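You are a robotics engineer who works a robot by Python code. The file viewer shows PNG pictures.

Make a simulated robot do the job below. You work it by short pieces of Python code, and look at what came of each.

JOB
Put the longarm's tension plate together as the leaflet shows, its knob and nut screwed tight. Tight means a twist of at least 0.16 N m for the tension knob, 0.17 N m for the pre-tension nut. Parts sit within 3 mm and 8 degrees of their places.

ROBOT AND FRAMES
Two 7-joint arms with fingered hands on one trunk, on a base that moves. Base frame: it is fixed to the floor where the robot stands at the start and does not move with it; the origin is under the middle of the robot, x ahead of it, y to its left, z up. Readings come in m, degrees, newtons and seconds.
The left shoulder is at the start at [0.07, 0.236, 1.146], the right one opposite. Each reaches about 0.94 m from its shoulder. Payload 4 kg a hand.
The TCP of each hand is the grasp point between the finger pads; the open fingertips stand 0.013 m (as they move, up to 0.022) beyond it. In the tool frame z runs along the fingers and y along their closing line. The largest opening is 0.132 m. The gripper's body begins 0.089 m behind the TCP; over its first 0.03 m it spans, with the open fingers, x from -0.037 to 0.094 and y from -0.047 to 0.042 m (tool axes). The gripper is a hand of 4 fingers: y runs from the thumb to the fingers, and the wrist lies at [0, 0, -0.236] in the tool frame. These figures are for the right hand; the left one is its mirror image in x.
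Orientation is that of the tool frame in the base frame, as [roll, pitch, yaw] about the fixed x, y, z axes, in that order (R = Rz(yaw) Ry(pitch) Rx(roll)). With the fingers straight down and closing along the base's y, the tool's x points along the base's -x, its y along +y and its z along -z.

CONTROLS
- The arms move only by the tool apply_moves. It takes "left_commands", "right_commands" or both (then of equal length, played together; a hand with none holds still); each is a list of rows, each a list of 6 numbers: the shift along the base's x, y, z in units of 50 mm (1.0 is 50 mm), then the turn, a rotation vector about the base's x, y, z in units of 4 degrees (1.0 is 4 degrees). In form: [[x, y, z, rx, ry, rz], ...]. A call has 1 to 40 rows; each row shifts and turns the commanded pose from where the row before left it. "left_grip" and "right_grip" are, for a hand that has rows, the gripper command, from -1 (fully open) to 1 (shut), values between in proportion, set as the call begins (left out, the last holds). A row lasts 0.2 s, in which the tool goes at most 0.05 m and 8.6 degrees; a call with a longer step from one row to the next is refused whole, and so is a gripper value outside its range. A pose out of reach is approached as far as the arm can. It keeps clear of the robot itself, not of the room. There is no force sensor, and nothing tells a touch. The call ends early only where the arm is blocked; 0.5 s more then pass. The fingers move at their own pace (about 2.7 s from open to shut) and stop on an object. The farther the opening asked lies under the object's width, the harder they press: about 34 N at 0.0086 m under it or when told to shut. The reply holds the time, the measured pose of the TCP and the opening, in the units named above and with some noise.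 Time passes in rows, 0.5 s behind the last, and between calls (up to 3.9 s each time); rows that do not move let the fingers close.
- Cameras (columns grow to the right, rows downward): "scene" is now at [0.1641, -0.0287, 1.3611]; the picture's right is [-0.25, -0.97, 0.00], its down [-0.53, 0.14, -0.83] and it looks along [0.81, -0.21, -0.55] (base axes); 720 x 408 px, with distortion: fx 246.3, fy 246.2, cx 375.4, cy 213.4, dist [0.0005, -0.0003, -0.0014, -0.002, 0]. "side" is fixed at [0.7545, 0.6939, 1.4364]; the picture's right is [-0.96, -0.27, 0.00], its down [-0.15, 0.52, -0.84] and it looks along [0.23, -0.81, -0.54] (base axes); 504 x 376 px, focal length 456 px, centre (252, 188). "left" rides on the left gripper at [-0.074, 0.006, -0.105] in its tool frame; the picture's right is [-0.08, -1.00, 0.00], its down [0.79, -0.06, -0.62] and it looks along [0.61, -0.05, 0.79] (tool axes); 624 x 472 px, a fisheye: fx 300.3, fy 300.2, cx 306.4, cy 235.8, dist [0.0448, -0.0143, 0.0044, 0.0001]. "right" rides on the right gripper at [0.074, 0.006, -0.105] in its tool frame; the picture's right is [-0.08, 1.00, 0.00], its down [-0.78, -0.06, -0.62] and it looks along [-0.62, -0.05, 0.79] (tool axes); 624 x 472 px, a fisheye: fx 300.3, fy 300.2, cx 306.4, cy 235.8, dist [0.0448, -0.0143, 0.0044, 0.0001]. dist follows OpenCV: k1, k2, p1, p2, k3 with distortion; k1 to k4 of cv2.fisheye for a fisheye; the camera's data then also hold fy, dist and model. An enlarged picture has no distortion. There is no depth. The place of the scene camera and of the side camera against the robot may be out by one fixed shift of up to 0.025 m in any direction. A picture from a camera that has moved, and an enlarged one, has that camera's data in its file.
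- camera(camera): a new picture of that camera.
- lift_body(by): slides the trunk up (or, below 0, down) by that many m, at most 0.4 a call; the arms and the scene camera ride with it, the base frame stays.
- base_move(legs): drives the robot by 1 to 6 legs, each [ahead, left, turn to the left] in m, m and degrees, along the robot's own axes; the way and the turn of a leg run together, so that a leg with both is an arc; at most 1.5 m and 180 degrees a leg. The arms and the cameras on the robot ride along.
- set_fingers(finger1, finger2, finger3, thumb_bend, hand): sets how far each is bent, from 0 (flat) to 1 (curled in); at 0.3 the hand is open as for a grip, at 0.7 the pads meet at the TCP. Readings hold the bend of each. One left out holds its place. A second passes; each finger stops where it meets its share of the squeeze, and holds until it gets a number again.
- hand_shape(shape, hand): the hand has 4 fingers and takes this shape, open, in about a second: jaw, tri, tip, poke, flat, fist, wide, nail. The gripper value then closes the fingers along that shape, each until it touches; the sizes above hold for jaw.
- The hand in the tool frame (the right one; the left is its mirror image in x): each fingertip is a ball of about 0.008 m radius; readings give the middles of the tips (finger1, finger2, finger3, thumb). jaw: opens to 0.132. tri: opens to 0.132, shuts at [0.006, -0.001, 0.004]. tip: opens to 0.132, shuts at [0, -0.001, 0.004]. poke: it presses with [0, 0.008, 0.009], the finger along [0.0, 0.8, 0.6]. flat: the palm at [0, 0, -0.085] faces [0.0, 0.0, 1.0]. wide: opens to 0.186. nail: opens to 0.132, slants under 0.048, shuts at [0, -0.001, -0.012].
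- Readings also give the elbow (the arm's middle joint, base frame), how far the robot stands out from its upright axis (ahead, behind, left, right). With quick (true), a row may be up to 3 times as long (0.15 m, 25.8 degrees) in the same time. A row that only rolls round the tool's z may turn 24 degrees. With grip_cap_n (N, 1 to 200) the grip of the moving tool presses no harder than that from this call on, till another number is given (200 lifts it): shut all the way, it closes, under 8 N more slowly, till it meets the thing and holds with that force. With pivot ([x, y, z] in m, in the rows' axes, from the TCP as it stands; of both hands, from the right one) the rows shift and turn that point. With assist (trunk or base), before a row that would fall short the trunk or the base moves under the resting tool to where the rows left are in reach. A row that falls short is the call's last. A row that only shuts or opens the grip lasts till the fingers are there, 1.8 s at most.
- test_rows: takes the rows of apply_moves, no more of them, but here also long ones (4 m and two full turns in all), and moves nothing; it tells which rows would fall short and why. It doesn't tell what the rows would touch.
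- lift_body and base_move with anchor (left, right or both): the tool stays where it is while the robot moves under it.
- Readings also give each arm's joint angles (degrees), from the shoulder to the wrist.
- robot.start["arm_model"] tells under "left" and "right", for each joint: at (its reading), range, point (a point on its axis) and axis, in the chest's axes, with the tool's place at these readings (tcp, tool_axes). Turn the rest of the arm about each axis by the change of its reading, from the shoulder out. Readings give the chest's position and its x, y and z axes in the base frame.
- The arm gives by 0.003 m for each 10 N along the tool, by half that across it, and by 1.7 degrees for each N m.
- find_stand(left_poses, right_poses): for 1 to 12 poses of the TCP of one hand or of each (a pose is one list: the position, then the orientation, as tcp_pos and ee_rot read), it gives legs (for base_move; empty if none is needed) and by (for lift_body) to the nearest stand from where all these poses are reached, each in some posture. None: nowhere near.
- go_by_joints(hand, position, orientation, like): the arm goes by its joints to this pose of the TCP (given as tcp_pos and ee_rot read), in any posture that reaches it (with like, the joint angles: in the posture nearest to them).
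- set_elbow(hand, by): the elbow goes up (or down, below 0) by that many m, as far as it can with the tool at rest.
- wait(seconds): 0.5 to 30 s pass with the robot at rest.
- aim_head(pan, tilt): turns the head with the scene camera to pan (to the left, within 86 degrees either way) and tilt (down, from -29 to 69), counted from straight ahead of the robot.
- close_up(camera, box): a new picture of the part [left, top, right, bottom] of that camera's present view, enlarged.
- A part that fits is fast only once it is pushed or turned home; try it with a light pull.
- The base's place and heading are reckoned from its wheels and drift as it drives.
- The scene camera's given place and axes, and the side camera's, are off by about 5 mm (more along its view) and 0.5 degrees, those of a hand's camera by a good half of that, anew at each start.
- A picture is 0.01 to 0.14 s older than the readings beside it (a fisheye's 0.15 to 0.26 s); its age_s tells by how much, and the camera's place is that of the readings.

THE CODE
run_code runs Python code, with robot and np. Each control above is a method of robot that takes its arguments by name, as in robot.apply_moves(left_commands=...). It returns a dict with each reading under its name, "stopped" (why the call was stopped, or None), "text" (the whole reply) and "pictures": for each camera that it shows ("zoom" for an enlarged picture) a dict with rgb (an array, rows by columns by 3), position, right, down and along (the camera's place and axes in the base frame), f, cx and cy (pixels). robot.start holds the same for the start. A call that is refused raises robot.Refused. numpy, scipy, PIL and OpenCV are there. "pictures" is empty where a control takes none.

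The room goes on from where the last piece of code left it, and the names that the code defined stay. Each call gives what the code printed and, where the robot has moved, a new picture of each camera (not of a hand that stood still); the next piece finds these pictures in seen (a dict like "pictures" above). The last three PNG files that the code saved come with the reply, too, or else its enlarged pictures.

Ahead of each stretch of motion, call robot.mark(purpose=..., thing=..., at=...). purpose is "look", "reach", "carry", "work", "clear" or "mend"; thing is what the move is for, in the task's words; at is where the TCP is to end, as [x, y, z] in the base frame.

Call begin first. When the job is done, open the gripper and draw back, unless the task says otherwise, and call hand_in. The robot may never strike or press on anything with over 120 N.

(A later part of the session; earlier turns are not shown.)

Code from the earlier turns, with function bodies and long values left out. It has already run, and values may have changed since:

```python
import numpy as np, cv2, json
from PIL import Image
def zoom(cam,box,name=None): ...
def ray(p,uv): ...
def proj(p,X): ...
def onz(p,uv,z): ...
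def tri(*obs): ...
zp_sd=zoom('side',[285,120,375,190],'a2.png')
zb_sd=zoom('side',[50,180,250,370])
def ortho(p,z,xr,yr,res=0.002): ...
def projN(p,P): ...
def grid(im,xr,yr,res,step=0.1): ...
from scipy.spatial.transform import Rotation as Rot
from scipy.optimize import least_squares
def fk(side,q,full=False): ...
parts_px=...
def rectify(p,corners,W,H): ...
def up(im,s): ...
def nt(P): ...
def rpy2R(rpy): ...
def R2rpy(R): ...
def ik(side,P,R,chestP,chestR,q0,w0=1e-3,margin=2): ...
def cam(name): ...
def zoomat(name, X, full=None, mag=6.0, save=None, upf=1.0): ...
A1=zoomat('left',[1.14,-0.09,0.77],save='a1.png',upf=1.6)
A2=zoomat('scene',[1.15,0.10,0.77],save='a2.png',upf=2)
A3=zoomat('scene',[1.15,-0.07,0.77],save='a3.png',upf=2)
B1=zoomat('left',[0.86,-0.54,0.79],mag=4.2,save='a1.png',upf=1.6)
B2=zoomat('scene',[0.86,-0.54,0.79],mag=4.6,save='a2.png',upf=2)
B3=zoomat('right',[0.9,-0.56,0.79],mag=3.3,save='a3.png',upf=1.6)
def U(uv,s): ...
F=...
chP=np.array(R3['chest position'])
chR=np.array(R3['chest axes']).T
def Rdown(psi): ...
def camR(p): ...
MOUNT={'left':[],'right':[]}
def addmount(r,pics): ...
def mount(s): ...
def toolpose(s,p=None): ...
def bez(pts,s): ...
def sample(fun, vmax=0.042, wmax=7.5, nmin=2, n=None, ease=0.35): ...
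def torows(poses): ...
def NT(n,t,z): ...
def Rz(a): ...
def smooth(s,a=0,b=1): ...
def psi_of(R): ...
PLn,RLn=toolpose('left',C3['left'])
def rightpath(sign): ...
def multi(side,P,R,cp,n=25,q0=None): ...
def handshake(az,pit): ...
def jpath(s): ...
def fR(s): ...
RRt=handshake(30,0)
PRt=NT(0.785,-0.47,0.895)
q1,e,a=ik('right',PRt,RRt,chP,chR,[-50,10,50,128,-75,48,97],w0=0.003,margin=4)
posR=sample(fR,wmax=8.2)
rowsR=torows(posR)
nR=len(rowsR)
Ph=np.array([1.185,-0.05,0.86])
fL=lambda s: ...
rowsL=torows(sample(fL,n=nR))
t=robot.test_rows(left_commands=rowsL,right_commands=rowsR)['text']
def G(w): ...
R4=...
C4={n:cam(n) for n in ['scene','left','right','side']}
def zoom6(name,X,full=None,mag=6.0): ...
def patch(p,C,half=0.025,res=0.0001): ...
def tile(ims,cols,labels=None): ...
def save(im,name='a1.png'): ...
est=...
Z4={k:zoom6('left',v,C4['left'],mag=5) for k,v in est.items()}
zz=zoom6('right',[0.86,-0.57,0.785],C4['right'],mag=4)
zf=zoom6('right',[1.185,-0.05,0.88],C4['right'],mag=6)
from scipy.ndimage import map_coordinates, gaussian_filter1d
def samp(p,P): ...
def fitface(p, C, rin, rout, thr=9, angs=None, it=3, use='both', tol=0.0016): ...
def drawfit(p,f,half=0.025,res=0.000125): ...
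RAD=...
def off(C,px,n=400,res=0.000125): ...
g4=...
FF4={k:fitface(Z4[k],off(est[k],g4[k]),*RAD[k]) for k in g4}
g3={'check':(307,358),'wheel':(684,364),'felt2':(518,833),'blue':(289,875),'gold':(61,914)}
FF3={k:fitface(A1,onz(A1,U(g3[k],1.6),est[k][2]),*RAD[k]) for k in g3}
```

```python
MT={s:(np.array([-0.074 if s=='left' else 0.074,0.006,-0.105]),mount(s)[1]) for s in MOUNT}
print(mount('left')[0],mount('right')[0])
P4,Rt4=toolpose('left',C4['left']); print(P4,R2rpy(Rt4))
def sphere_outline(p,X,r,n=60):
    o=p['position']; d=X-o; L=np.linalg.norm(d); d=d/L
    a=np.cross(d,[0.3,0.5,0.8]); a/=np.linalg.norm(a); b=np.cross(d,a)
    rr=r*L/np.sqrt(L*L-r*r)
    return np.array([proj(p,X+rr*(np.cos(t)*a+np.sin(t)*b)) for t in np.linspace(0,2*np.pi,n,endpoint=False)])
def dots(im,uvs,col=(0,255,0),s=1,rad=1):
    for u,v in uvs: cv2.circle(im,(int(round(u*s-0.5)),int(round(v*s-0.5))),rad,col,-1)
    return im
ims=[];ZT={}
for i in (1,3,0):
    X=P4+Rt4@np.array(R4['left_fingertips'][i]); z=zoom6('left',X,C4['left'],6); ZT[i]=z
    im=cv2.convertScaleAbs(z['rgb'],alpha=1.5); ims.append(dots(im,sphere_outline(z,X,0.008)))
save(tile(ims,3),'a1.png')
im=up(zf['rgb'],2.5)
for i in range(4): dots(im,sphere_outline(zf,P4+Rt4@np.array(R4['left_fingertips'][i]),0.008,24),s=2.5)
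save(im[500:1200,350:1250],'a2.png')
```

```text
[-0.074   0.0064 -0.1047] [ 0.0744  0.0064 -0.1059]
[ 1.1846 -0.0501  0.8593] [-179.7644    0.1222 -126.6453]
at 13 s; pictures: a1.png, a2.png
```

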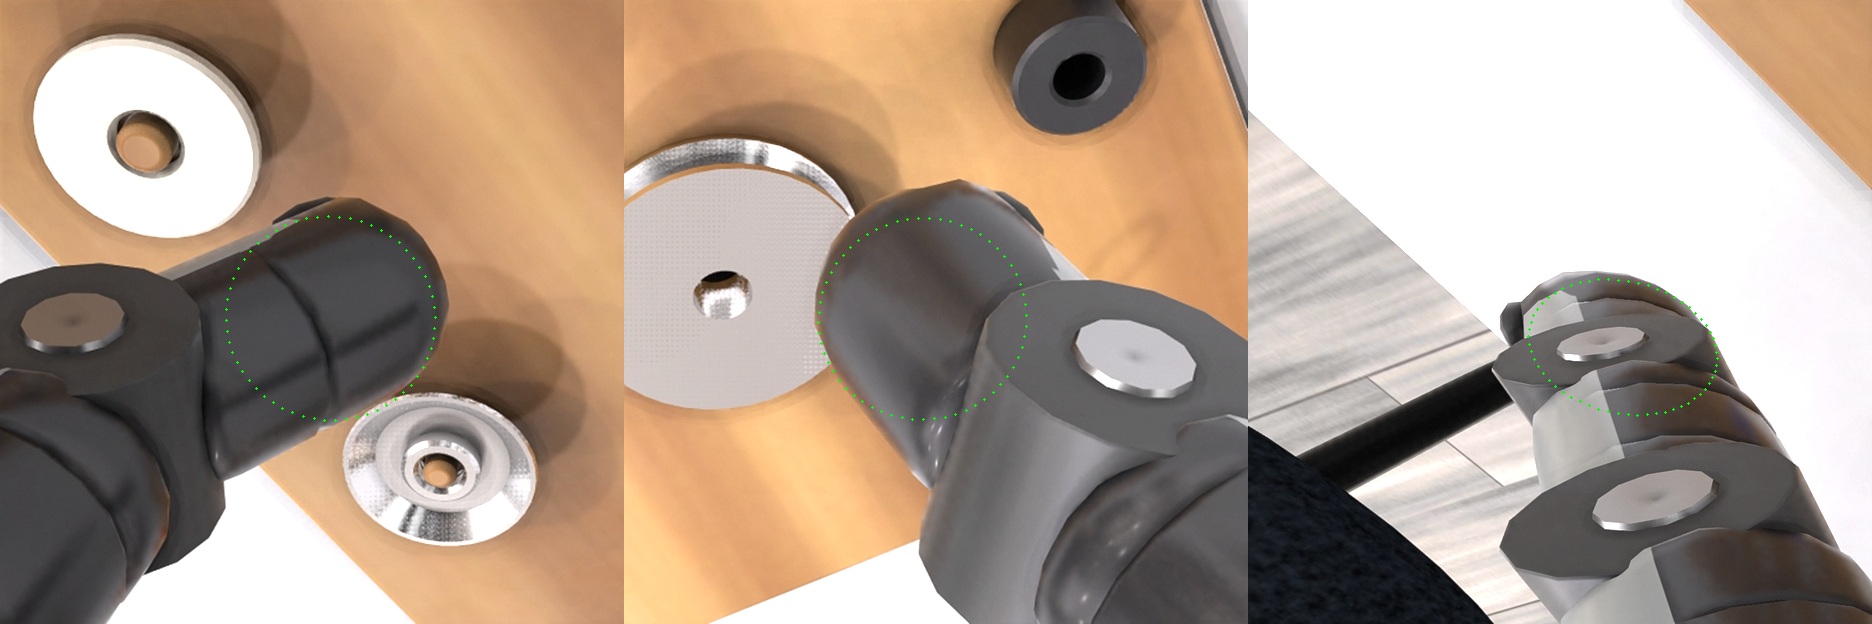

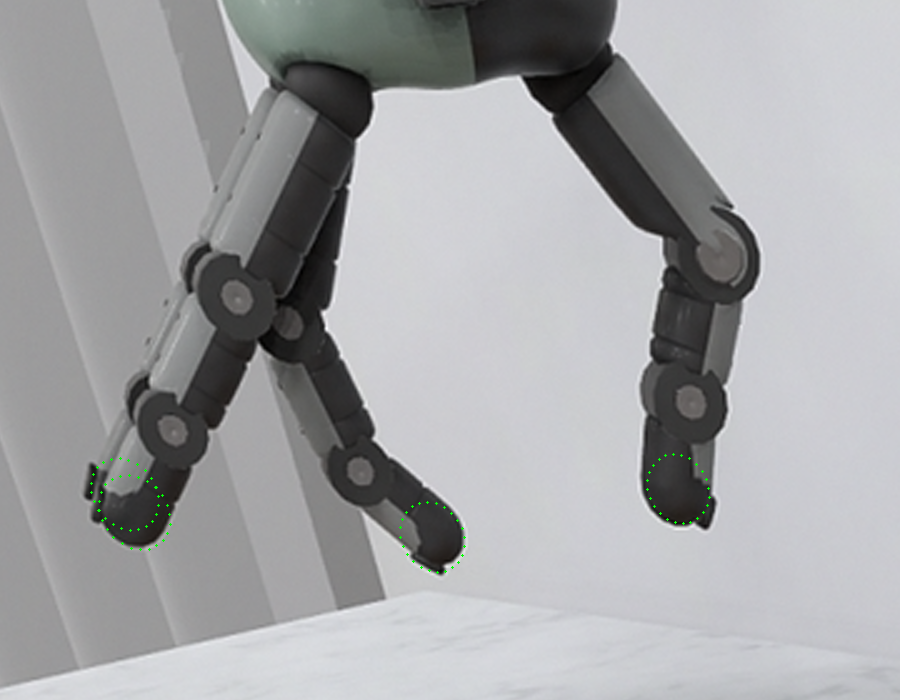

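```python
OBS=[]  # (camname, viewid, camdict(no rgb), uv, feature, sigma_m)
def strip(p): return {k:v for k,v in p.items() if k!='rgb'}
def addobs(camname,view,p,uv,feat,sig=0.0003): OBS.append((camname,view,strip(p),np.array(uv,float),feat,sig))
for k,f in FF3.items(): addobs('left','L3',A1,f['uv'],k,0.00015)
for k,f in FF4.items(): addobs('left','L4',Z4[k],f['uv'],k,0.00015 if k!='spacer' else 0.0003)
for k,(a,b,c) in F.items():
    addobs('left','L3',B1,U(a,1.6),k,0.0004); addobs('scene','S3',B2,U(b,2),k,0.0004); addobs('right','R3',B3,U(c,1.6),k,0.0004)
for k,uv in {'main':(607,385),'pre':(308,327),'pegL':(266,388),'pegB':(534,504),'pegF':(265,590),'pegR':(954,705),'h1':(827,753),'h2':(665,852)}.items(): addobs('right','R4',zz,U(uv,1.6),k,0.0003)
for k,uv in {'check':(643,878),'wheel':(757,908),'felt2':(469,945),'blue':(368,932),'gold':(272,921),'red':(702,973),'spacer':(827,865),'felt1':(102,901)}.items(): addobs('right','R4',zf,U(uv,1.6),k,0.0006)
ims=[];lab=[]
for k,(p,uv) in {'check':(A3,(651,298)),'wheel':(A3,(949,350)),'felt2':(A3,(511,581)),'blue':(A3,(240,577)),'red':(A3,(1056,594)),'gold':(A2,(639,565)),'felt1':(A2,(100,556))}.items():
    f=fitface(p,onz(p,U(uv,2),0.765),*RAD[k],tol=0.0012); addobs('scene','S3',p,f['uv'],k,0.00025); ims.append(drawfit(p,f,0.025,0.0002)); lab.append(k)
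sdb={}
for k,uv in parts_px.items():
    if k in ('felt1','gold_w','blue_w','felt2','red_w'):
        kk=k.split('_')[0]; X=onz(zb_sd,uv,0.768); p=zoom6('side',X,C4['side']); f=fitface(p,X,*RAD[kk],tol=0.0016); addobs('side','D',p,f['uv'],kk,0.0003); ims.append(drawfit(p,f,0.025,0.0002)); lab.append('sd '+kk)
for k,uv in {'main':(325,46),'pre':(202,141),'pegL':(109,226),'pegF':(303,202),'h1':(360,98),'h2':(427,119)}.items(): addobs('side','D',zp_sd,uv,k,0.0006)
save(tile(ims,6,lab),'a1.png')
TIPOBS=[('left',strip(ZT[1]),np.array([343,302.]),P4+Rt4@np.array(R4['left_fingertips'][1]),0.0004),('left',strip(ZT[3]),np.array([306,297.]),P4+Rt4@np.array(R4['left_fingertips'][3]),0.0005)]
CAMS=['left','right','scene','side']
def corr(p,d):
    # camera dict corrected by a mount error d = (shift, turn) in its own axes
    q=dict(p); M=camR(p); q['position']=np.array(p['position'])+M@d[:3]; M2=M@Rot.from_rotvec(d[3:]).as_matrix()
    q['right'],q['down'],q['along']=M2[:,0],M2[:,1],M2[:,2]; return q
def BA(viewsig=0.0003,verbose=True):
    feats=sorted({o[4] for o in OBS}); views=sorted({o[1] for o in OBS if o[0]!='side'})
    X0=[]
    for k in feats:
        ob=[(o[2],o[3]) for o in OBS if o[4]==k]
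        X0.append(tri(*ob)[0] if len({o[1] for o in OBS if o[4]==k})>1 else onz(*ob[0],0.76))
    X0=np.array(X0)
    ci=np.array([CAMS.index(o[0]) for o in OBS]); fi=np.array([feats.index(o[4]) for o in OBS]); vi=np.array([views.index(o[1]) if o[1] in views else len(views) for o in OBS])
    Ms=np.array([camR(o[2]) for o in OBS]); Os=np.array([o[2]['position'] for o in OBS]); Dc=np.array([camR(o[2]).T@ray(o[2],o[3])[1] for o in OBS]); sg=np.array([o[5] for o in OBS])
    pri=np.array([[0.002]*3+[0.004]*3,[0.002]*3+[0.004]*3,[0.012]*3+[0.008]*3,[0.025]*3+[0.015]*3])
    def unpack(x): return x[:24].reshape(4,6),x[24:24+3*len(feats)].reshape(-1,3),np.vstack([x[24+3*len(feats):].reshape(-1,3),np.zeros(3)])
    def perp(x):
        D,X,V=unpack(x); Rd=Rot.from_rotvec(D[:,3:]).as_matrix()
        o=Os+np.einsum('nij,nj->ni',Ms,D[ci,:3])+V[vi]; d=np.einsum('nij,njk,nk->ni',Ms,Rd[ci],Dc)
        w=X[fi]-o; return w-d*(w*d).sum(1)[:,None]
    def res(x):
        D,X,V=unpack(x); out=[(perp(x)/sg[:,None]).ravel(),(D/pri).ravel(),V[:-1].ravel()/viewsig,((X-X0)/0.05).ravel()]
        for c,p,uv,Xt,s in TIPOBS:
            o,d=ray(corr(p,D[CAMS.index(c)]),uv); w=Xt-o; out.append((w-d*(w@d))/s)
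        return np.concatenate(out)
    s=least_squares(res,np.r_[np.zeros(24),X0.ravel(),np.zeros(3*len(views))],loss='soft_l1',f_scale=2,x_scale=1e-3)
    D,X,V=unpack(s.x); cov=np.linalg.inv(s.jac.T@s.jac); sd=np.sqrt(np.diag(cov))
    if verbose:
        for i,c in enumerate(CAMS): print(c,(D[i,:3]*1e3).round(2),np.degrees(D[i,3:]).round(2),'sd',(sd[6*i:6*i+3]*1e3).round(2))
        for i,v in enumerate(views): print(v,(V[i]*1e3).round(2),end='; ')
        e=np.linalg.norm(perp(s.x),axis=1); print('\nrms',np.sqrt((e**2).mean()),[(o[1],o[4],round(x*1e3,2)) for o,x in zip(OBS,e) if x>2.5*o[5]])
        for i,k in enumerate(feats): print(k,X[i],(sd[24+3*i:27+3*i]*1e3).round(2))
    return {c:D[i] for i,c in enumerate(CAMS)},{k:X[i] for i,k in enumerate(feats)},{v:V[i] for i,v in enumerate(views)}
CAL,FX,VV=BA()
```

```text
left [-0.83  1.32 -0.14] [-0.02  0.03  0.07] sd [0.42 0.38 0.75]
right [ 1.11 -0.99 -0.47] [-0.15 -0.26  0.32] sd [0.75 0.89 0.97]
scene [-2.03 -4.52 12.48] [-0.49  0.15  0.22] sd [1.43 1.72 1.  ]
side [-6.79  8.14 -1.43] [ 0.21 -0.41 -0.13] sd [3.69 7.66 5.17]
L3 [-0.1  -0.11 -0.35]; L4 [0.01 0.2  0.25]; R3 [ 0.1  -0.03 -0.05]; R4 [-0.02 -0.05  0.13]; S3 [ 0.01  0.   -0.  ]; 
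rms 0.00024591746884239276 []
blue [1.1006 0.0317 0.7618] [0.47 0.48 0.81]
check [ 1.1911 -0.048   0.7648] [0.45 0.44 0.74]
felt1 [1.1056 0.2302 0.7618] [0.68 0.77 1.1 ]
felt2 [ 1.099  -0.0344  0.7618] [0.43 0.43 0.77]
gold [1.1023 0.0978 0.7627] [0.51 0.54 0.87]
h1 [ 0.8271 -0.658   0.7734] [0.65 0.38 0.73]
h2 [ 0.7866 -0.6408  0.7734] [0.66 0.4  0.74]
main [ 0.8475 -0.6038  0.8301] [0.61 0.36 0.66]
pegB [ 0.9053 -0.5649  0.7701] [0.58 0.36 0.64]
pegF [ 0.8446 -0.5241  0.7704] [0.58 0.42 0.65]
pegL [ 0.943  -0.4678  0.7699] [0.52 0.38 0.59]
pegR [ 0.8569 -0.6746  0.7702] [0.65 0.37 0.73]
pre [ 0.9012 -0.5071  0.8088] [0.55 0.39 0.6 ]
red [ 1.0957 -0.1666  0.7614] [0.41 0.4  0.72]
spacer [ 1.2344 -0.1198  0.7628] [0.51 0.63 0.88]
wheel [ 1.1765 -0.1269  0.7607] [0.42 0.41 0.7 ]
at 13 s; pictures: a1.png
```

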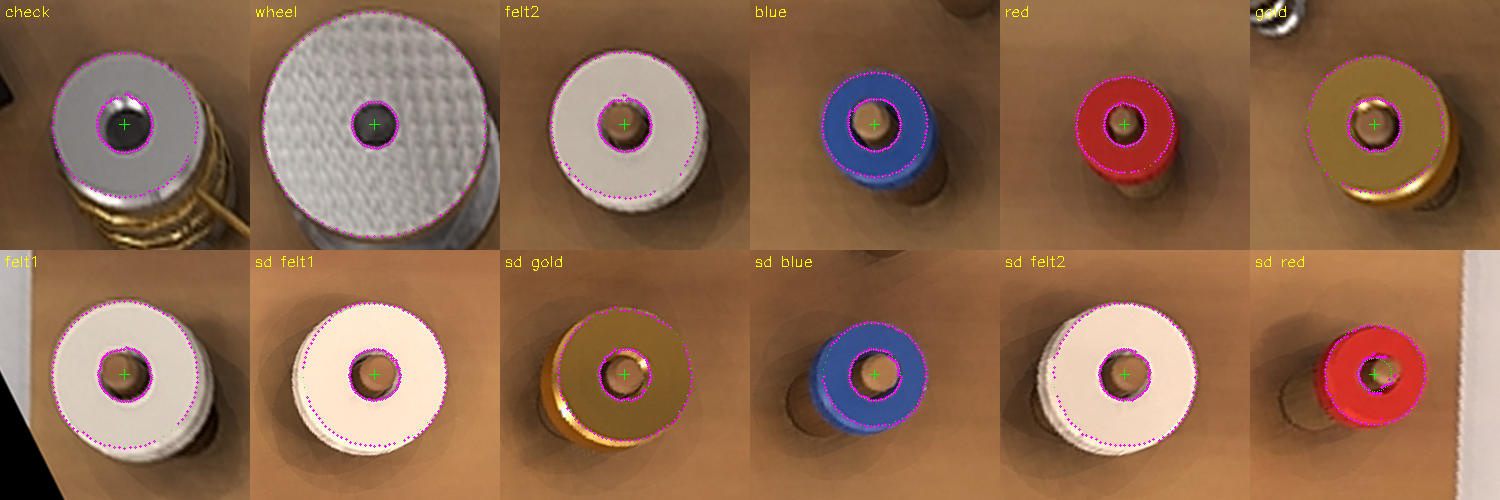

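```python
def K(p,name=None): 
    q=corr(p,CAL[name or p['cam']]); return q
def onaxis(p,uv,xy):
    o,d=ray(p,uv); t=((np.array(xy[:2])-o[:2])@d[:2])/(d[:2]@d[:2]); X=o+t*d
    return X[2],np.linalg.norm(X[:2]-np.array(xy[:2]))
kz=K(zz)
print('main base',onaxis(kz,U((596,687),1.6),FX['main']),'thread start',onaxis(kz,U((603,467),1.6),FX['main']))
print('pre base',onaxis(kz,U((318,502),1.6),FX['pre']),'thread',onaxis(kz,U((312,380),1.6),FX['pre']))
print('h1 base',onaxis(kz,U((822,801),1.6),FX['h1']),'h2',onaxis(kz,U((663,901),1.6),FX['h2']))
zA=zoom6('side',[1.17,0.14,0.76],C4['side'],4); save(up(zA['rgb'],3),'a1.png')
zB=zoom6('side',[1.17,-0.07,0.76],C4['side'],4); save(up(zB['rgb'],3),'a2.png')
zC=zoom6('right',[1.16,0.0,0.76],C4['right'],6); save(up(zC['rgb'][200:440],3),'a3.png')
print(strip(zC))
```

```text
main base (np.float64(0.7620382070158073), np.float64(0.00018824965305871028)) thread start (np.float64(0.8132113762516808), np.float64(0.00020423608002273827))
pre base (np.float64(0.7619208082373807), np.float64(0.0003730115760494265)) thread (np.float64(0.7950157209251378), np.float64(0.00030308999516146597))
h1 base (np.float64(0.761969634665428), np.float64(0.00011311186020429531)) h2 (np.float64(0.7620019312918087), np.float64(0.00019971864258870866))
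{'position': array([ 0.5482, -0.7141,  0.97  ]), 'right': array([ 0.5021, -0.8611, -0.0796]), 'down': array([-0.5703, -0.2606, -0.779 ]), 'along': array([ 0.6502,  0.4365, -0.6219]), 'f': 1346.9, 'cx': 811.5, 'cy': 944.0, 'age_s': 0.166, 'cam': 'right'}
at 13 s; pictures: a1.png, a2.png, a3.png
```

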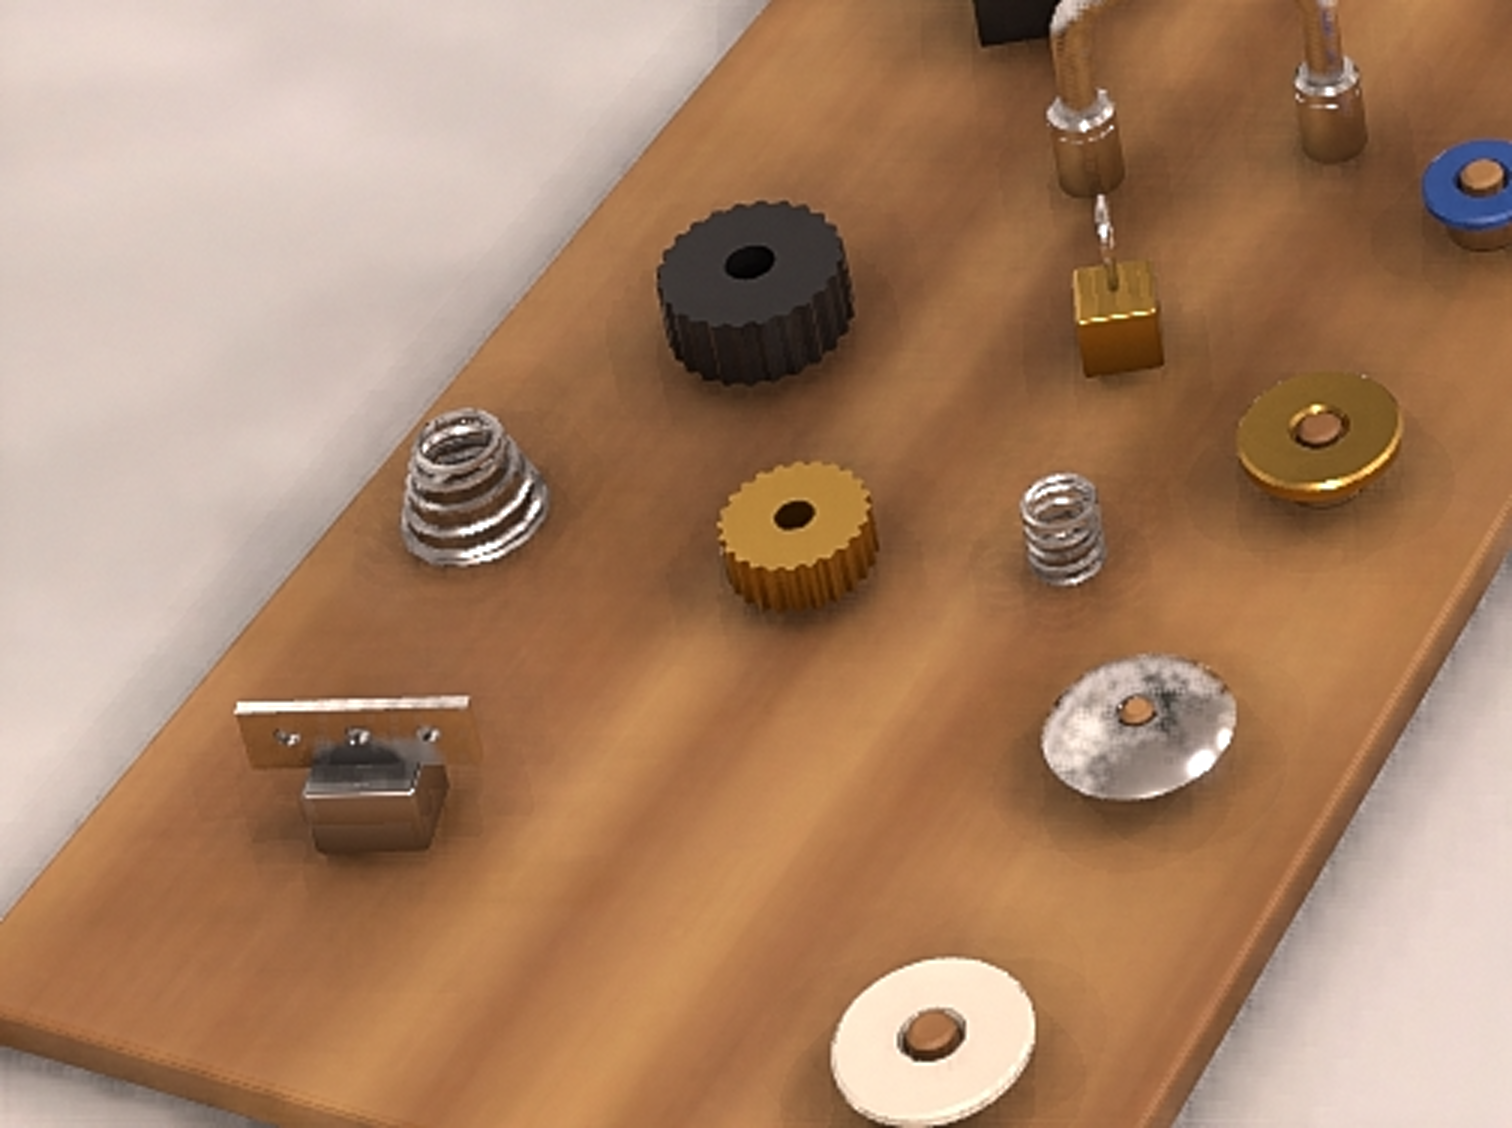

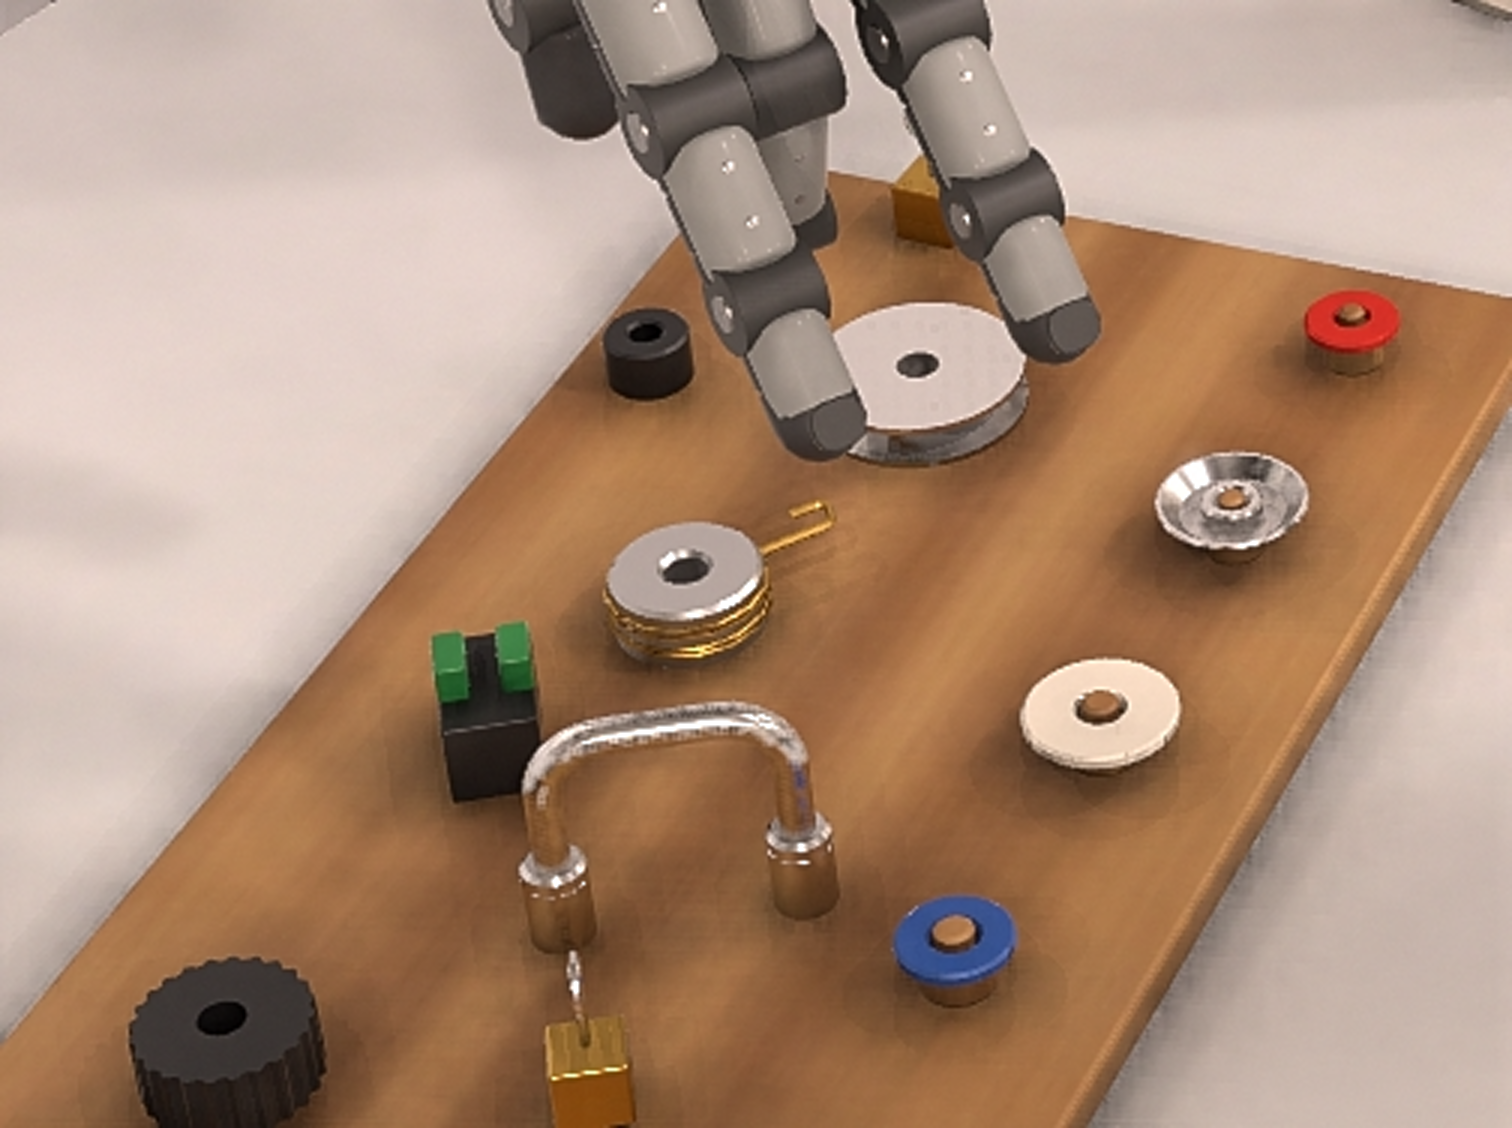

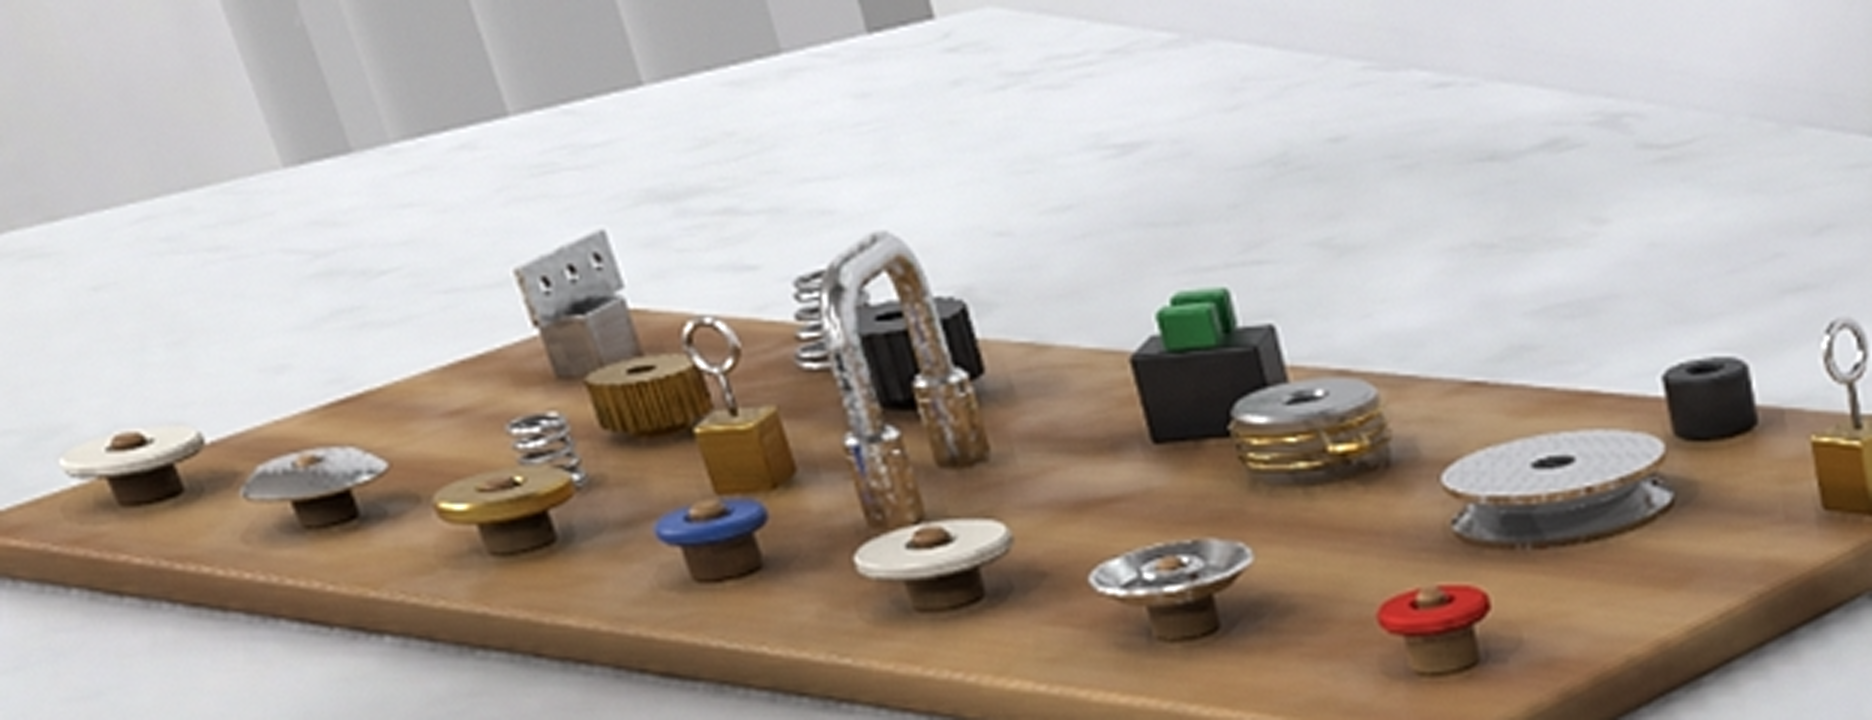

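```python
kA2=K(A2,'scene');kA3=K(A3,'scene');kzA=K(zA);kzB=K(zB);kzC=K(zC);kA1=K(A1,'left')
def zc(uv): return (uv[0]/3,uv[1]/3+200)
T={'knob':[(kA2,U((790,228),2)),(kzA,U((749,262),3)),(kzC,zc((889,316)))],
'nut':[(kA2,U((569,335),2)),(kzA,U((795,514),3)),(kzC,zc((641,369)))],
'domepin':[(kA2,U((366,557),2)),(kzA,U((1136,708),3)),(kzC,zc((307,456)))],
'dishpin':[(kA3,U((781,585),2)),(kzB,U((1232,495),3)),(kzC,zc((1169,561)))],
'springtop':[(kA2,U((565,455),2)),(kzA,U((1058,492),3)),(kzC,zc((533,422)))],
'conetop':[(kA2,U((630,160),2)),(kzA,U((459,433),3))],
'guide far':[(kA2,U((346,147),2)),(kzA,U((237,709),3)),(kzC,zc((604,231)))],
'guide near':[(kA2,U((333,236),2)),(kzA,U((469,702),3)),(kzC,zc((514,268)))],
'pig1 top':[(kA2,U((778,415),2)),(kzA,U((1115,292),3))],
'pig1 botFL':[(kA2,U((782,474),2)),(kzA,U((1163,366),3)),(kzC,zc((713,492)))],
'pig1 ring':[(kA2,U((750,374),2)),(kzA,U((1102,222),3)),(kzC,zc((712,345)))],
'sensor botFL':[(kA3,U((470,318),2)),(kzC,zc((1154,443))),(kA1,U((68,385),1.6))],
'sensor botFR':[(kA3,U((570,283),2)),(kA1,U((128,388),1.6))],
'sensor topFL':[(kA3,U((442,265),2)),(kzC,zc((1137,371)))],
'pig2 top':[(kA3,U((1190,279),2)),(kA1,U((893,161),1.6))],
'handle top':[(kzB,U((668,722),3)),(kzC,zc((858,250)))],
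}
for k,v in T.items(): print(k,*tri(*v))
```

```text
knob [1.2109 0.0947 0.7691] [0.0006, 0.0004, 0.0008]
nut [1.177  0.1419 0.7641] [0.0003, 0.0001, 0.0003]
domepin [1.104  0.1641 0.7638] [0.0005, 0.0003, 0.0005]
dishpin [ 1.0969 -0.1006  0.7636] [0.0003, 0.0003, 0.0002]
springtop [1.1356 0.1268 0.7653] [0.0003, 0.0009, 0.0008]
conetop [1.2371 0.1454 0.769 ] [0.0003, 0.0003]
guide far [1.2325 0.2145 0.7771] [0.0, 0.0001, 0.0001]
guide near [1.198  0.2035 0.7778] [0.0007, 0.0003, 0.0005]
pig1 top [1.1497 0.0789 0.7642] [0.0002, 0.0002]
pig1 botFL [1.1407 0.0815 0.7517] [0.0009, 0.0003, 0.0007]
pig1 ring [1.1498 0.0787 0.7795] [0.0003, 0.0006, 0.0004]
sensor botFL [1.1991 0.0105 0.7512] [0.0047, 0.0016, 0.0061]
sensor botFR [ 1.1898 -0.0243  0.7774] [0.0081, 0.0081]
sensor topFL [1.2015 0.0093 0.7648] [0.0012, 0.0012]
pig2 top [ 1.1979 -0.1878  0.765 ] [0.0007, 0.0007]
handle top [1.1538 0.0301 0.7981] [0.0007, 0.0007]
at 13 s; pictures: none, as the robot has not moved
```

```python
kzf=K(zf)
def ontoolx(p,uv,x):
    o,d=ray(p,uv); ol=Rt4.T@(o-P4); dl=Rt4.T@d; return ol+dl*(x-ol[0])/dl[0]
for n_,uv,x in [('sMCP',(430,378),0.023),('sPIP',(376,511),0.033),('sDIP',(335,595),0.032),('stip',(311,648),0.023),('mPIP',(407,527),0.01),('mDIP',(454,622),0.009),('mtip',(499,662),0),('tb',(590,372),0),('t1',(686,485),0.011),('t2',(664,577),0.010),('ttip',(657,637),0)]:
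    print(n_,ontoolx(kzf,U(uv,1.6),x))
ZB=0.7525; ZP=0.762
# sensor, handle, pigs from rectified views
kL4=K(C4['left'],'left')
zs=K(zoom6('left',[1.207,-0.003,0.765],C4['left'],5)); zh=K(zoom6('left',[1.155,0.03,0.775],C4['left'],4))
def gpatch(p,C,half=0.03,res=0.000125,step=0.005):
    im=patch(p,C,half,res).copy(); n=im.shape[0]; c=(n-1)/2
    for x in np.arange(np.ceil((C[0]-half)/step),(C[0]+half)/step)*step:
        for y in np.arange(np.ceil((C[1]-half)/step),(C[1]+half)/step)*step:
            cv2.circle(im,(int(round(c-(y-C[1])/res)),int(round(c-(x-C[0])/res))),1,(0,255,0),-1)
    cv2.drawMarker(im,(int(c),int(c)),(255,0,255),0,12); return im
save(tile([gpatch(zs,[1.205,-0.005,0.7665]),gpatch(kA3,[1.205,-0.005,0.7665]),gpatch(kzB,[1.205,-0.005,0.7665]),gpatch(zh,[1.155,0.03,0.7665]),gpatch(kA3,[1.155,0.03,0.7665]),gpatch(kzB,[1.155,0.03,0.7665])],3),'a1.png')
```

```text
sMCP [ 0.023   0.0312 -0.0924]
sPIP [ 0.033   0.0643 -0.0554]
sDIP [ 0.032   0.0878 -0.0313]
stip [ 0.023   0.1022 -0.0147]
mPIP [ 0.01    0.0536 -0.0475]
mDIP [ 0.009   0.0462 -0.0142]
mtip [0.     0.0325 0.003 ]
tb [ 0.     -0.0308 -0.0875]
t1 [ 0.011  -0.0566 -0.048 ]
t2 [ 0.01   -0.04   -0.0183]
ttip [ 0.     -0.0333  0.0034]
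at 13 s; pictures: a1.png
```

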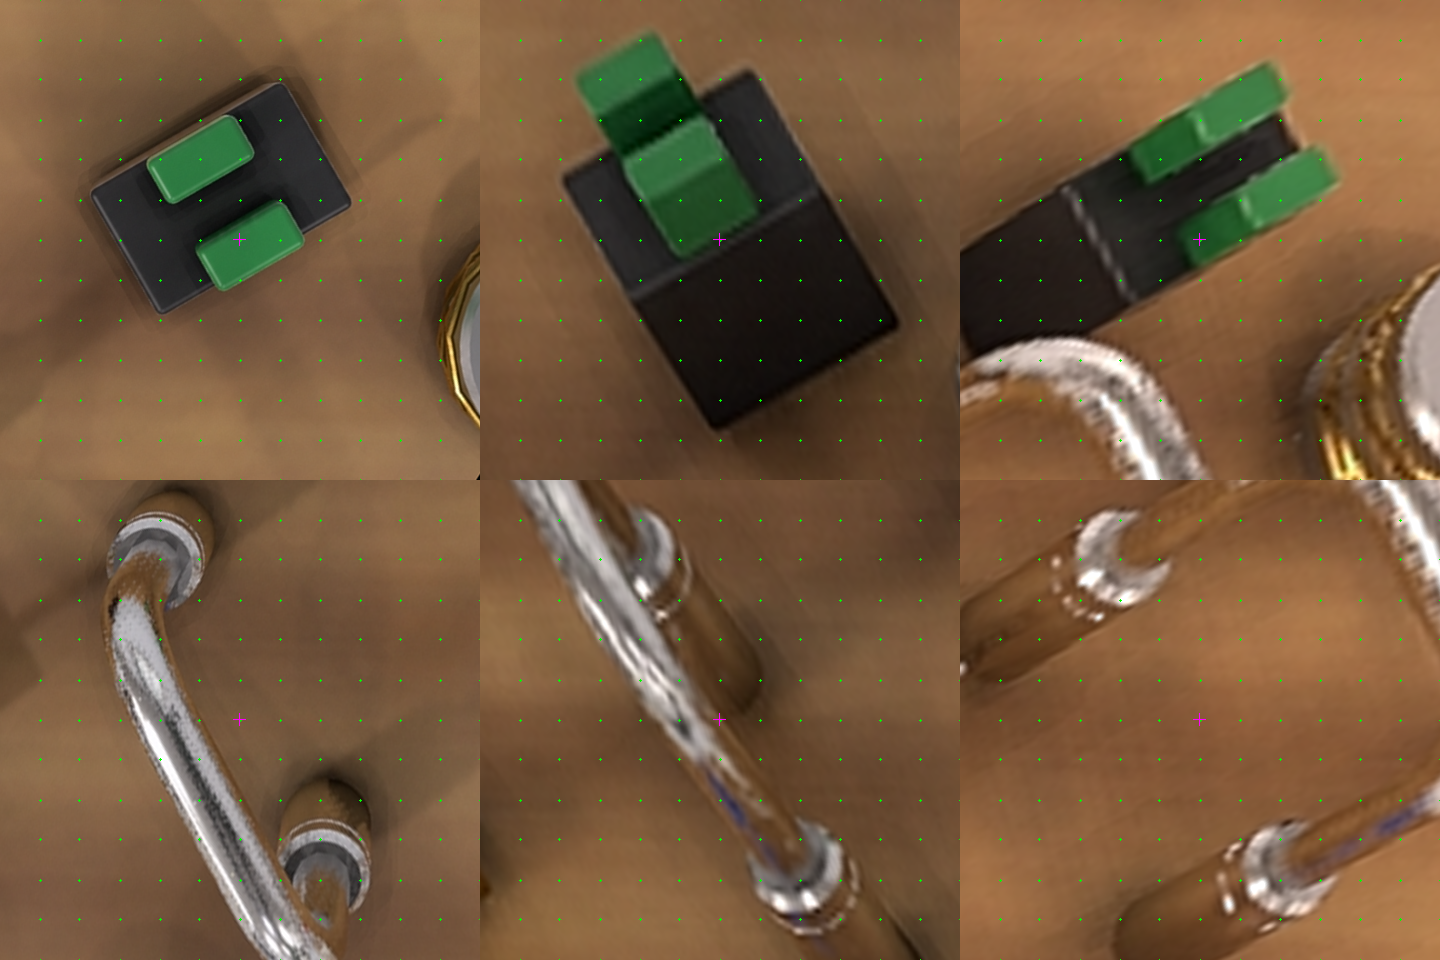

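```python
# obstacles as upright cylinders (x,y,r,ztop)
OB={'check':[(1.1911,-0.048,0.016,0.765),(1.176,-0.068,0.006,0.762)],'wheel':[(1.1765,-0.1269,0.022,0.761)],'felt2':[(1.099,-0.0344,0.015,0.762)],'felt1':[(1.1056,0.2302,0.015,0.762)],
'gold':[(1.1023,0.0978,0.014,0.763)],'blue':[(1.1006,0.0317,0.011,0.762)],'red':[(1.0957,-0.1666,0.01,0.762)],'dome':[(1.104,0.1641,0.015,0.763)],'dish':[(1.0969,-0.1006,0.015,0.764)],
'spacer':[(1.2344,-0.1198,0.009,0.763)],'knob':[(1.2109,0.0947,0.017,0.769)],'nut':[(1.177,0.1419,0.013,0.7645)],'spring':[(1.1356,0.1268,0.007,0.766)],'cone':[(1.2371,0.1454,0.012,0.771)],
'guide':[(1.215+d*0.953,0.209+d*0.303,0.002,0.778) for d in np.linspace(-0.017,0.017,9)]+[(1.215,0.209,0.011,0.766)],'pig1':[(1.1497,0.0789,0.009,0.765),(1.1497,0.0789,0.006,0.785)],'pig2':[(1.1979,-0.1878,0.009,0.765),(1.1979,-0.1878,0.006,0.785)],
'sensor':[(1.2102+d*0.49,-0.0028-d*0.87,0.011,0.769) for d in (-0.006,0.006)]+[(1.2102,-0.0028,0.009,0.776)],
'handle':[(1.155+d*0.887,0.0295+d*0.462,0.004,0.801) for d in np.linspace(-0.0225,0.0225,9)]+[(1.175,0.04,0.006,0.768),(1.135,0.019,0.006,0.768)]}
for k in ['felt2','felt1','gold','blue','red','dome','dish']: OB['pin_'+k]=[(OB[k][0][0],OB[k][0][1],0.0035,0.7638),(OB[k][0][0],OB[k][0][1],0.007,0.7595)]
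OB['main']=[(*FX['main'][:2],0.004,0.830)];OB['pre']=[(*FX['pre'][:2],0.003,0.809)]
for k in ['pegL','pegB','pegF','pegR','h1','h2']: OB[k]=[(*FX[k][:2],0.004,FX[k][2])]
def handballs(w,spare_only=False):
    out=[]
    def seg(a,b,r): 
        for s in np.linspace(0,1,8): out.append([*(np.array(a)+(np.array(b)-np.array(a))*s),r])
    for x in (-0.023,0.023):
        seg([x,0.031,-0.092],[x,0.088,-0.031],0.0105); seg([x,0.088,-0.031],[x,0.103,-0.0128],0.0085)
    if not spare_only:
        y=w/2+0.008
        seg([0,y,0.0045],[0,y+0.014,-0.0125],0.0085); seg([0,y+0.014,-0.0125],[0,y*0.6+0.034,-0.045],0.0105)
        seg([0,-y-0.001,0.003],[0,-y-0.011,-0.017],0.0095); seg([0,-y-0.011,-0.017],[0,-y*0.6-0.037,-0.046],0.0115)
    return np.array(out)
def clearance(P,R,w,skip=(),spare_only=False):
    B=handballs(w,spare_only); X=np.array(P)+B[:,:3]@R.T; best=(1,None)
    for k,cs in OB.items():
        if k in skip: continue
        for x,y,r_,zt in cs:
            dh=np.maximum(np.hypot(X[:,0]-x,X[:,1]-y)-r_,0); dz=np.maximum(X[:,2]-zt,0)
            d=(np.hypot(dh,dz)-B[:,3]).min()
            if d<best[0]: best=(round(float(d),4),k)
    return best
order=['check','felt2','wheel','felt1','gold','cone','blue','knob','spacer','dome','dish','red','spring','nut']
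gone=[]
for k in order:
    x,y,r_,zt=OB[k][0]
    print(k,[(psi,int(clearance([x,y,0.766],Rdown(psi),2*r_+0.012,skip=gone+[k,'pin_'+k])[0]*1000)) for psi in range(195,345,10)])
    gone.append(k)
print('main',[(psi,int(clearance([*FX['main'][:2],0.7755],Rdown(psi),0.045,skip=['main'])[0]*1000)) for psi in range(145,275,10)])
print('pre',[(psi,int(clearance([*FX['pre'][:2],0.7755],Rdown(psi),0.045,skip=['pre'])[0]*1000)) for psi in range(145,275,10)])
```

```text
check [(195, -8), (205, -10), (215, -9), (225, -8), (235, -10), (245, 0), (255, 8), (265, 9), (275, 7), (285, 6), (295, 6), (305, 0), (315, -4), (325, -8), (335, -8)]
felt2 [(195, 11), (205, 15), (215, 20), (225, 25), (235, 31), (245, 36), (255, 41), (265, 40), (275, 34), (285, 26), (295, 18), (305, 9), (315, 2), (325, 0), (335, 1)]
wheel [(195, 0), (205, 0), (215, 4), (225, 12), (235, 8), (245, 8), (255, 8), (265, 3), (275, 1), (285, 2), (295, 6), (305, 9), (315, 10), (325, 18), (335, 28)]
felt1 [(195, 11), (205, 15), (215, 20), (225, 25), (235, 30), (245, 36), (255, 39), (265, 41), (275, 45), (285, 40), (295, 35), (305, 30), (315, 24), (325, 17), (335, 12)]
gold [(195, 10), (205, 14), (215, 10), (225, 3), (235, -2), (245, -6), (255, -5), (265, 0), (275, 6), (285, 4), (295, 0), (305, -3), (315, -3), (325, 0), (335, 3)]
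cone [(195, 10), (205, 10), (215, 13), (225, 16), (235, 18), (245, 12), (255, 8), (265, 4), (275, 5), (285, 4), (295, -8), (305, 4), (315, -4), (325, -3), (335, -2)]
blue [(195, 12), (205, 10), (215, 5), (225, 0), (235, -6), (245, -11), (255, -11), (265, -11), (275, -5), (285, 1), (295, 9), (305, 11), (315, 10), (325, 12), (335, 16)]
knob [(195, -4), (205, 1), (215, 0), (225, 1), (235, 5), (245, 9), (255, 6), (265, 8), (275, 2), (285, 0), (295, -1), (305, -10), (315, 0), (325, -7), (335, -10)]
spacer [(195, 3), (205, -2), (215, 7), (225, 24), (235, 25), (245, 16), (255, 16), (265, 19), (275, 15), (285, 20), (295, 20), (305, 9), (315, 4), (325, 6), (335, 9)]
dome [(195, 7), (205, 3), (215, 0), (225, 0), (235, 2), (245, 7), (255, 12), (265, 18), (275, 22), (285, 27), (295, 33), (305, 37), (315, 32), (325, 26), (335, 20)]
dish [(195, 16), (205, 20), (215, 25), (225, 30), (235, 35), (245, 40), (255, 46), (265, 51), (275, 50), (285, 45), (295, 40), (305, 35), (315, 29), (325, 22), (335, 16)]
red [(195, 19), (205, 24), (215, 29), (225, 34), (235, 40), (245, 44), (255, 42), (265, 43), (275, 46), (285, 47), (295, 43), (305, 38), (315, 34), (325, 30), (335, 26)]
spring [(195, -2), (205, -1), (215, 2), (225, 7), (235, 9), (245, 9), (255, 5), (265, 2), (275, 0), (285, -1), (295, -1), (305, 0), (315, 2), (325, 5), (335, 9)]
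nut [(195, 16), (205, 7), (215, 12), (225, 10), (235, 8), (245, 19), (255, 23), (265, 21), (275, 20), (285, 13), (295, 15), (305, 16), (315, 11), (325, 9), (335, -3)]
main [(145, 2), (155, 5), (165, -5), (175, 10), (185, 17), (195, 19), (205, 23), (215, 30), (225, 36), (235, 41), (245, 46), (255, 39), (265, 32)]
pre [(145, 11), (155, 15), (165, 15), (175, 12), (185, 11), (195, 13), (205, 16), (215, 21), (225, 26), (235, 31), (245, 28), (255, 22), (265, 16)]
at 13 s; pictures: none, as the robot has not moved
```

```python
LAST={'r':R4}
def now():
    p=cam('left'); return toolpose('left',p)
def level(R): return Rdown(psi_of(R))
def pathfun(Pa,Ra,ctrl,Pb,Rb,dpsi=None,rot=(0,1)):
    if dpsi is None: dpsi=(psi_of(Rb)-psi_of(Ra)+180)%360-180
    rv=Rot.from_matrix((Rz(dpsi)@Ra).T@Rb).as_rotvec()
    def f(s):
        u=smooth(s,*rot) if rot!=(0,1) else s
        return bez([Pa,*ctrl,Pb],s),Rz(dpsi*u)@Ra@Rot.from_rotvec(rv*u).as_matrix()
    return f
def run(poses,grip=None,cap=None,hold=0,test=True,show=True,**kw):
    rows=torows(poses)+[[0.]*6]*hold
    if test:
        t=robot.test_rows(left_commands=rows)['text']
        if 'short' in t: print('NOT RUN',t); return None
    a=dict(left_commands=rows,**kw)
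    if grip is not None: a['left_grip']=grip
    if cap is not None: a['grip_cap_n']=cap
    r=robot.apply_moves(**a); LAST['r']=r
    addmount(r,r['pictures']) if 'left' in r['pictures'] else None
    P,R=now()
    if show: print('rows',len(rows),'t',r['time'],'stopped',r['stopped'],'P',P,'err mm',((P-poses[-1][0])*1e3).round(2),'rpy',R2rpy(R).round(2),'w',r['left_width'],'tips',r['left_fingertips'][1],r['left_fingertips'][3],'q',r['left_joint angles'])
    return r
def minclear(poses,w,skip):
    dense=[]
    for a,b in zip(poses[:-1],poses[1:]):
        rv=Rot.from_matrix(b[1]@a[1].T).as_rotvec()
        for s in (0.25,0.5,0.75,1): dense.append((a[0]+(b[0]-a[0])*s,Rot.from_rotvec(rv*s).as_matrix()@a[1]))
    return min((clearance(P,R,w,skip) for P,R in dense),key=lambda c:c[0])
Pa,Ra=now(); Pg=np.array([*FX['check'][:2],0.7665])
poses=sample(pathfun(Pa,Ra,[Pg+[0,0,0.075],Pg+[0,0,0.05]],Pg,Rdown(262),rot=(0,0.6)),vmax=0.018,wmax=7,ease=0.3)
print(len(poses),minclear(poses,0.048,['check']))
robot.mark(purpose='reach',thing='check spring',at=Pg.tolist())
r=run(poses)
```

```text
11 (0.0112, 'felt2')
rows 10 t 15.6 stopped None P [ 1.1898 -0.0462  0.7752] err mm [-1.35  1.87  8.72] rpy [178.99   0.15 -98.14] w 0.0507 tips [-0.0002, 0.0323, 0.0033] [0.0002, -0.034, 0.0023] q [100.8, 44.0, -126.1, 63.3, -68.2, 19.8, -63.3]
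at 16 s; pictures: scene, right, left, side
```

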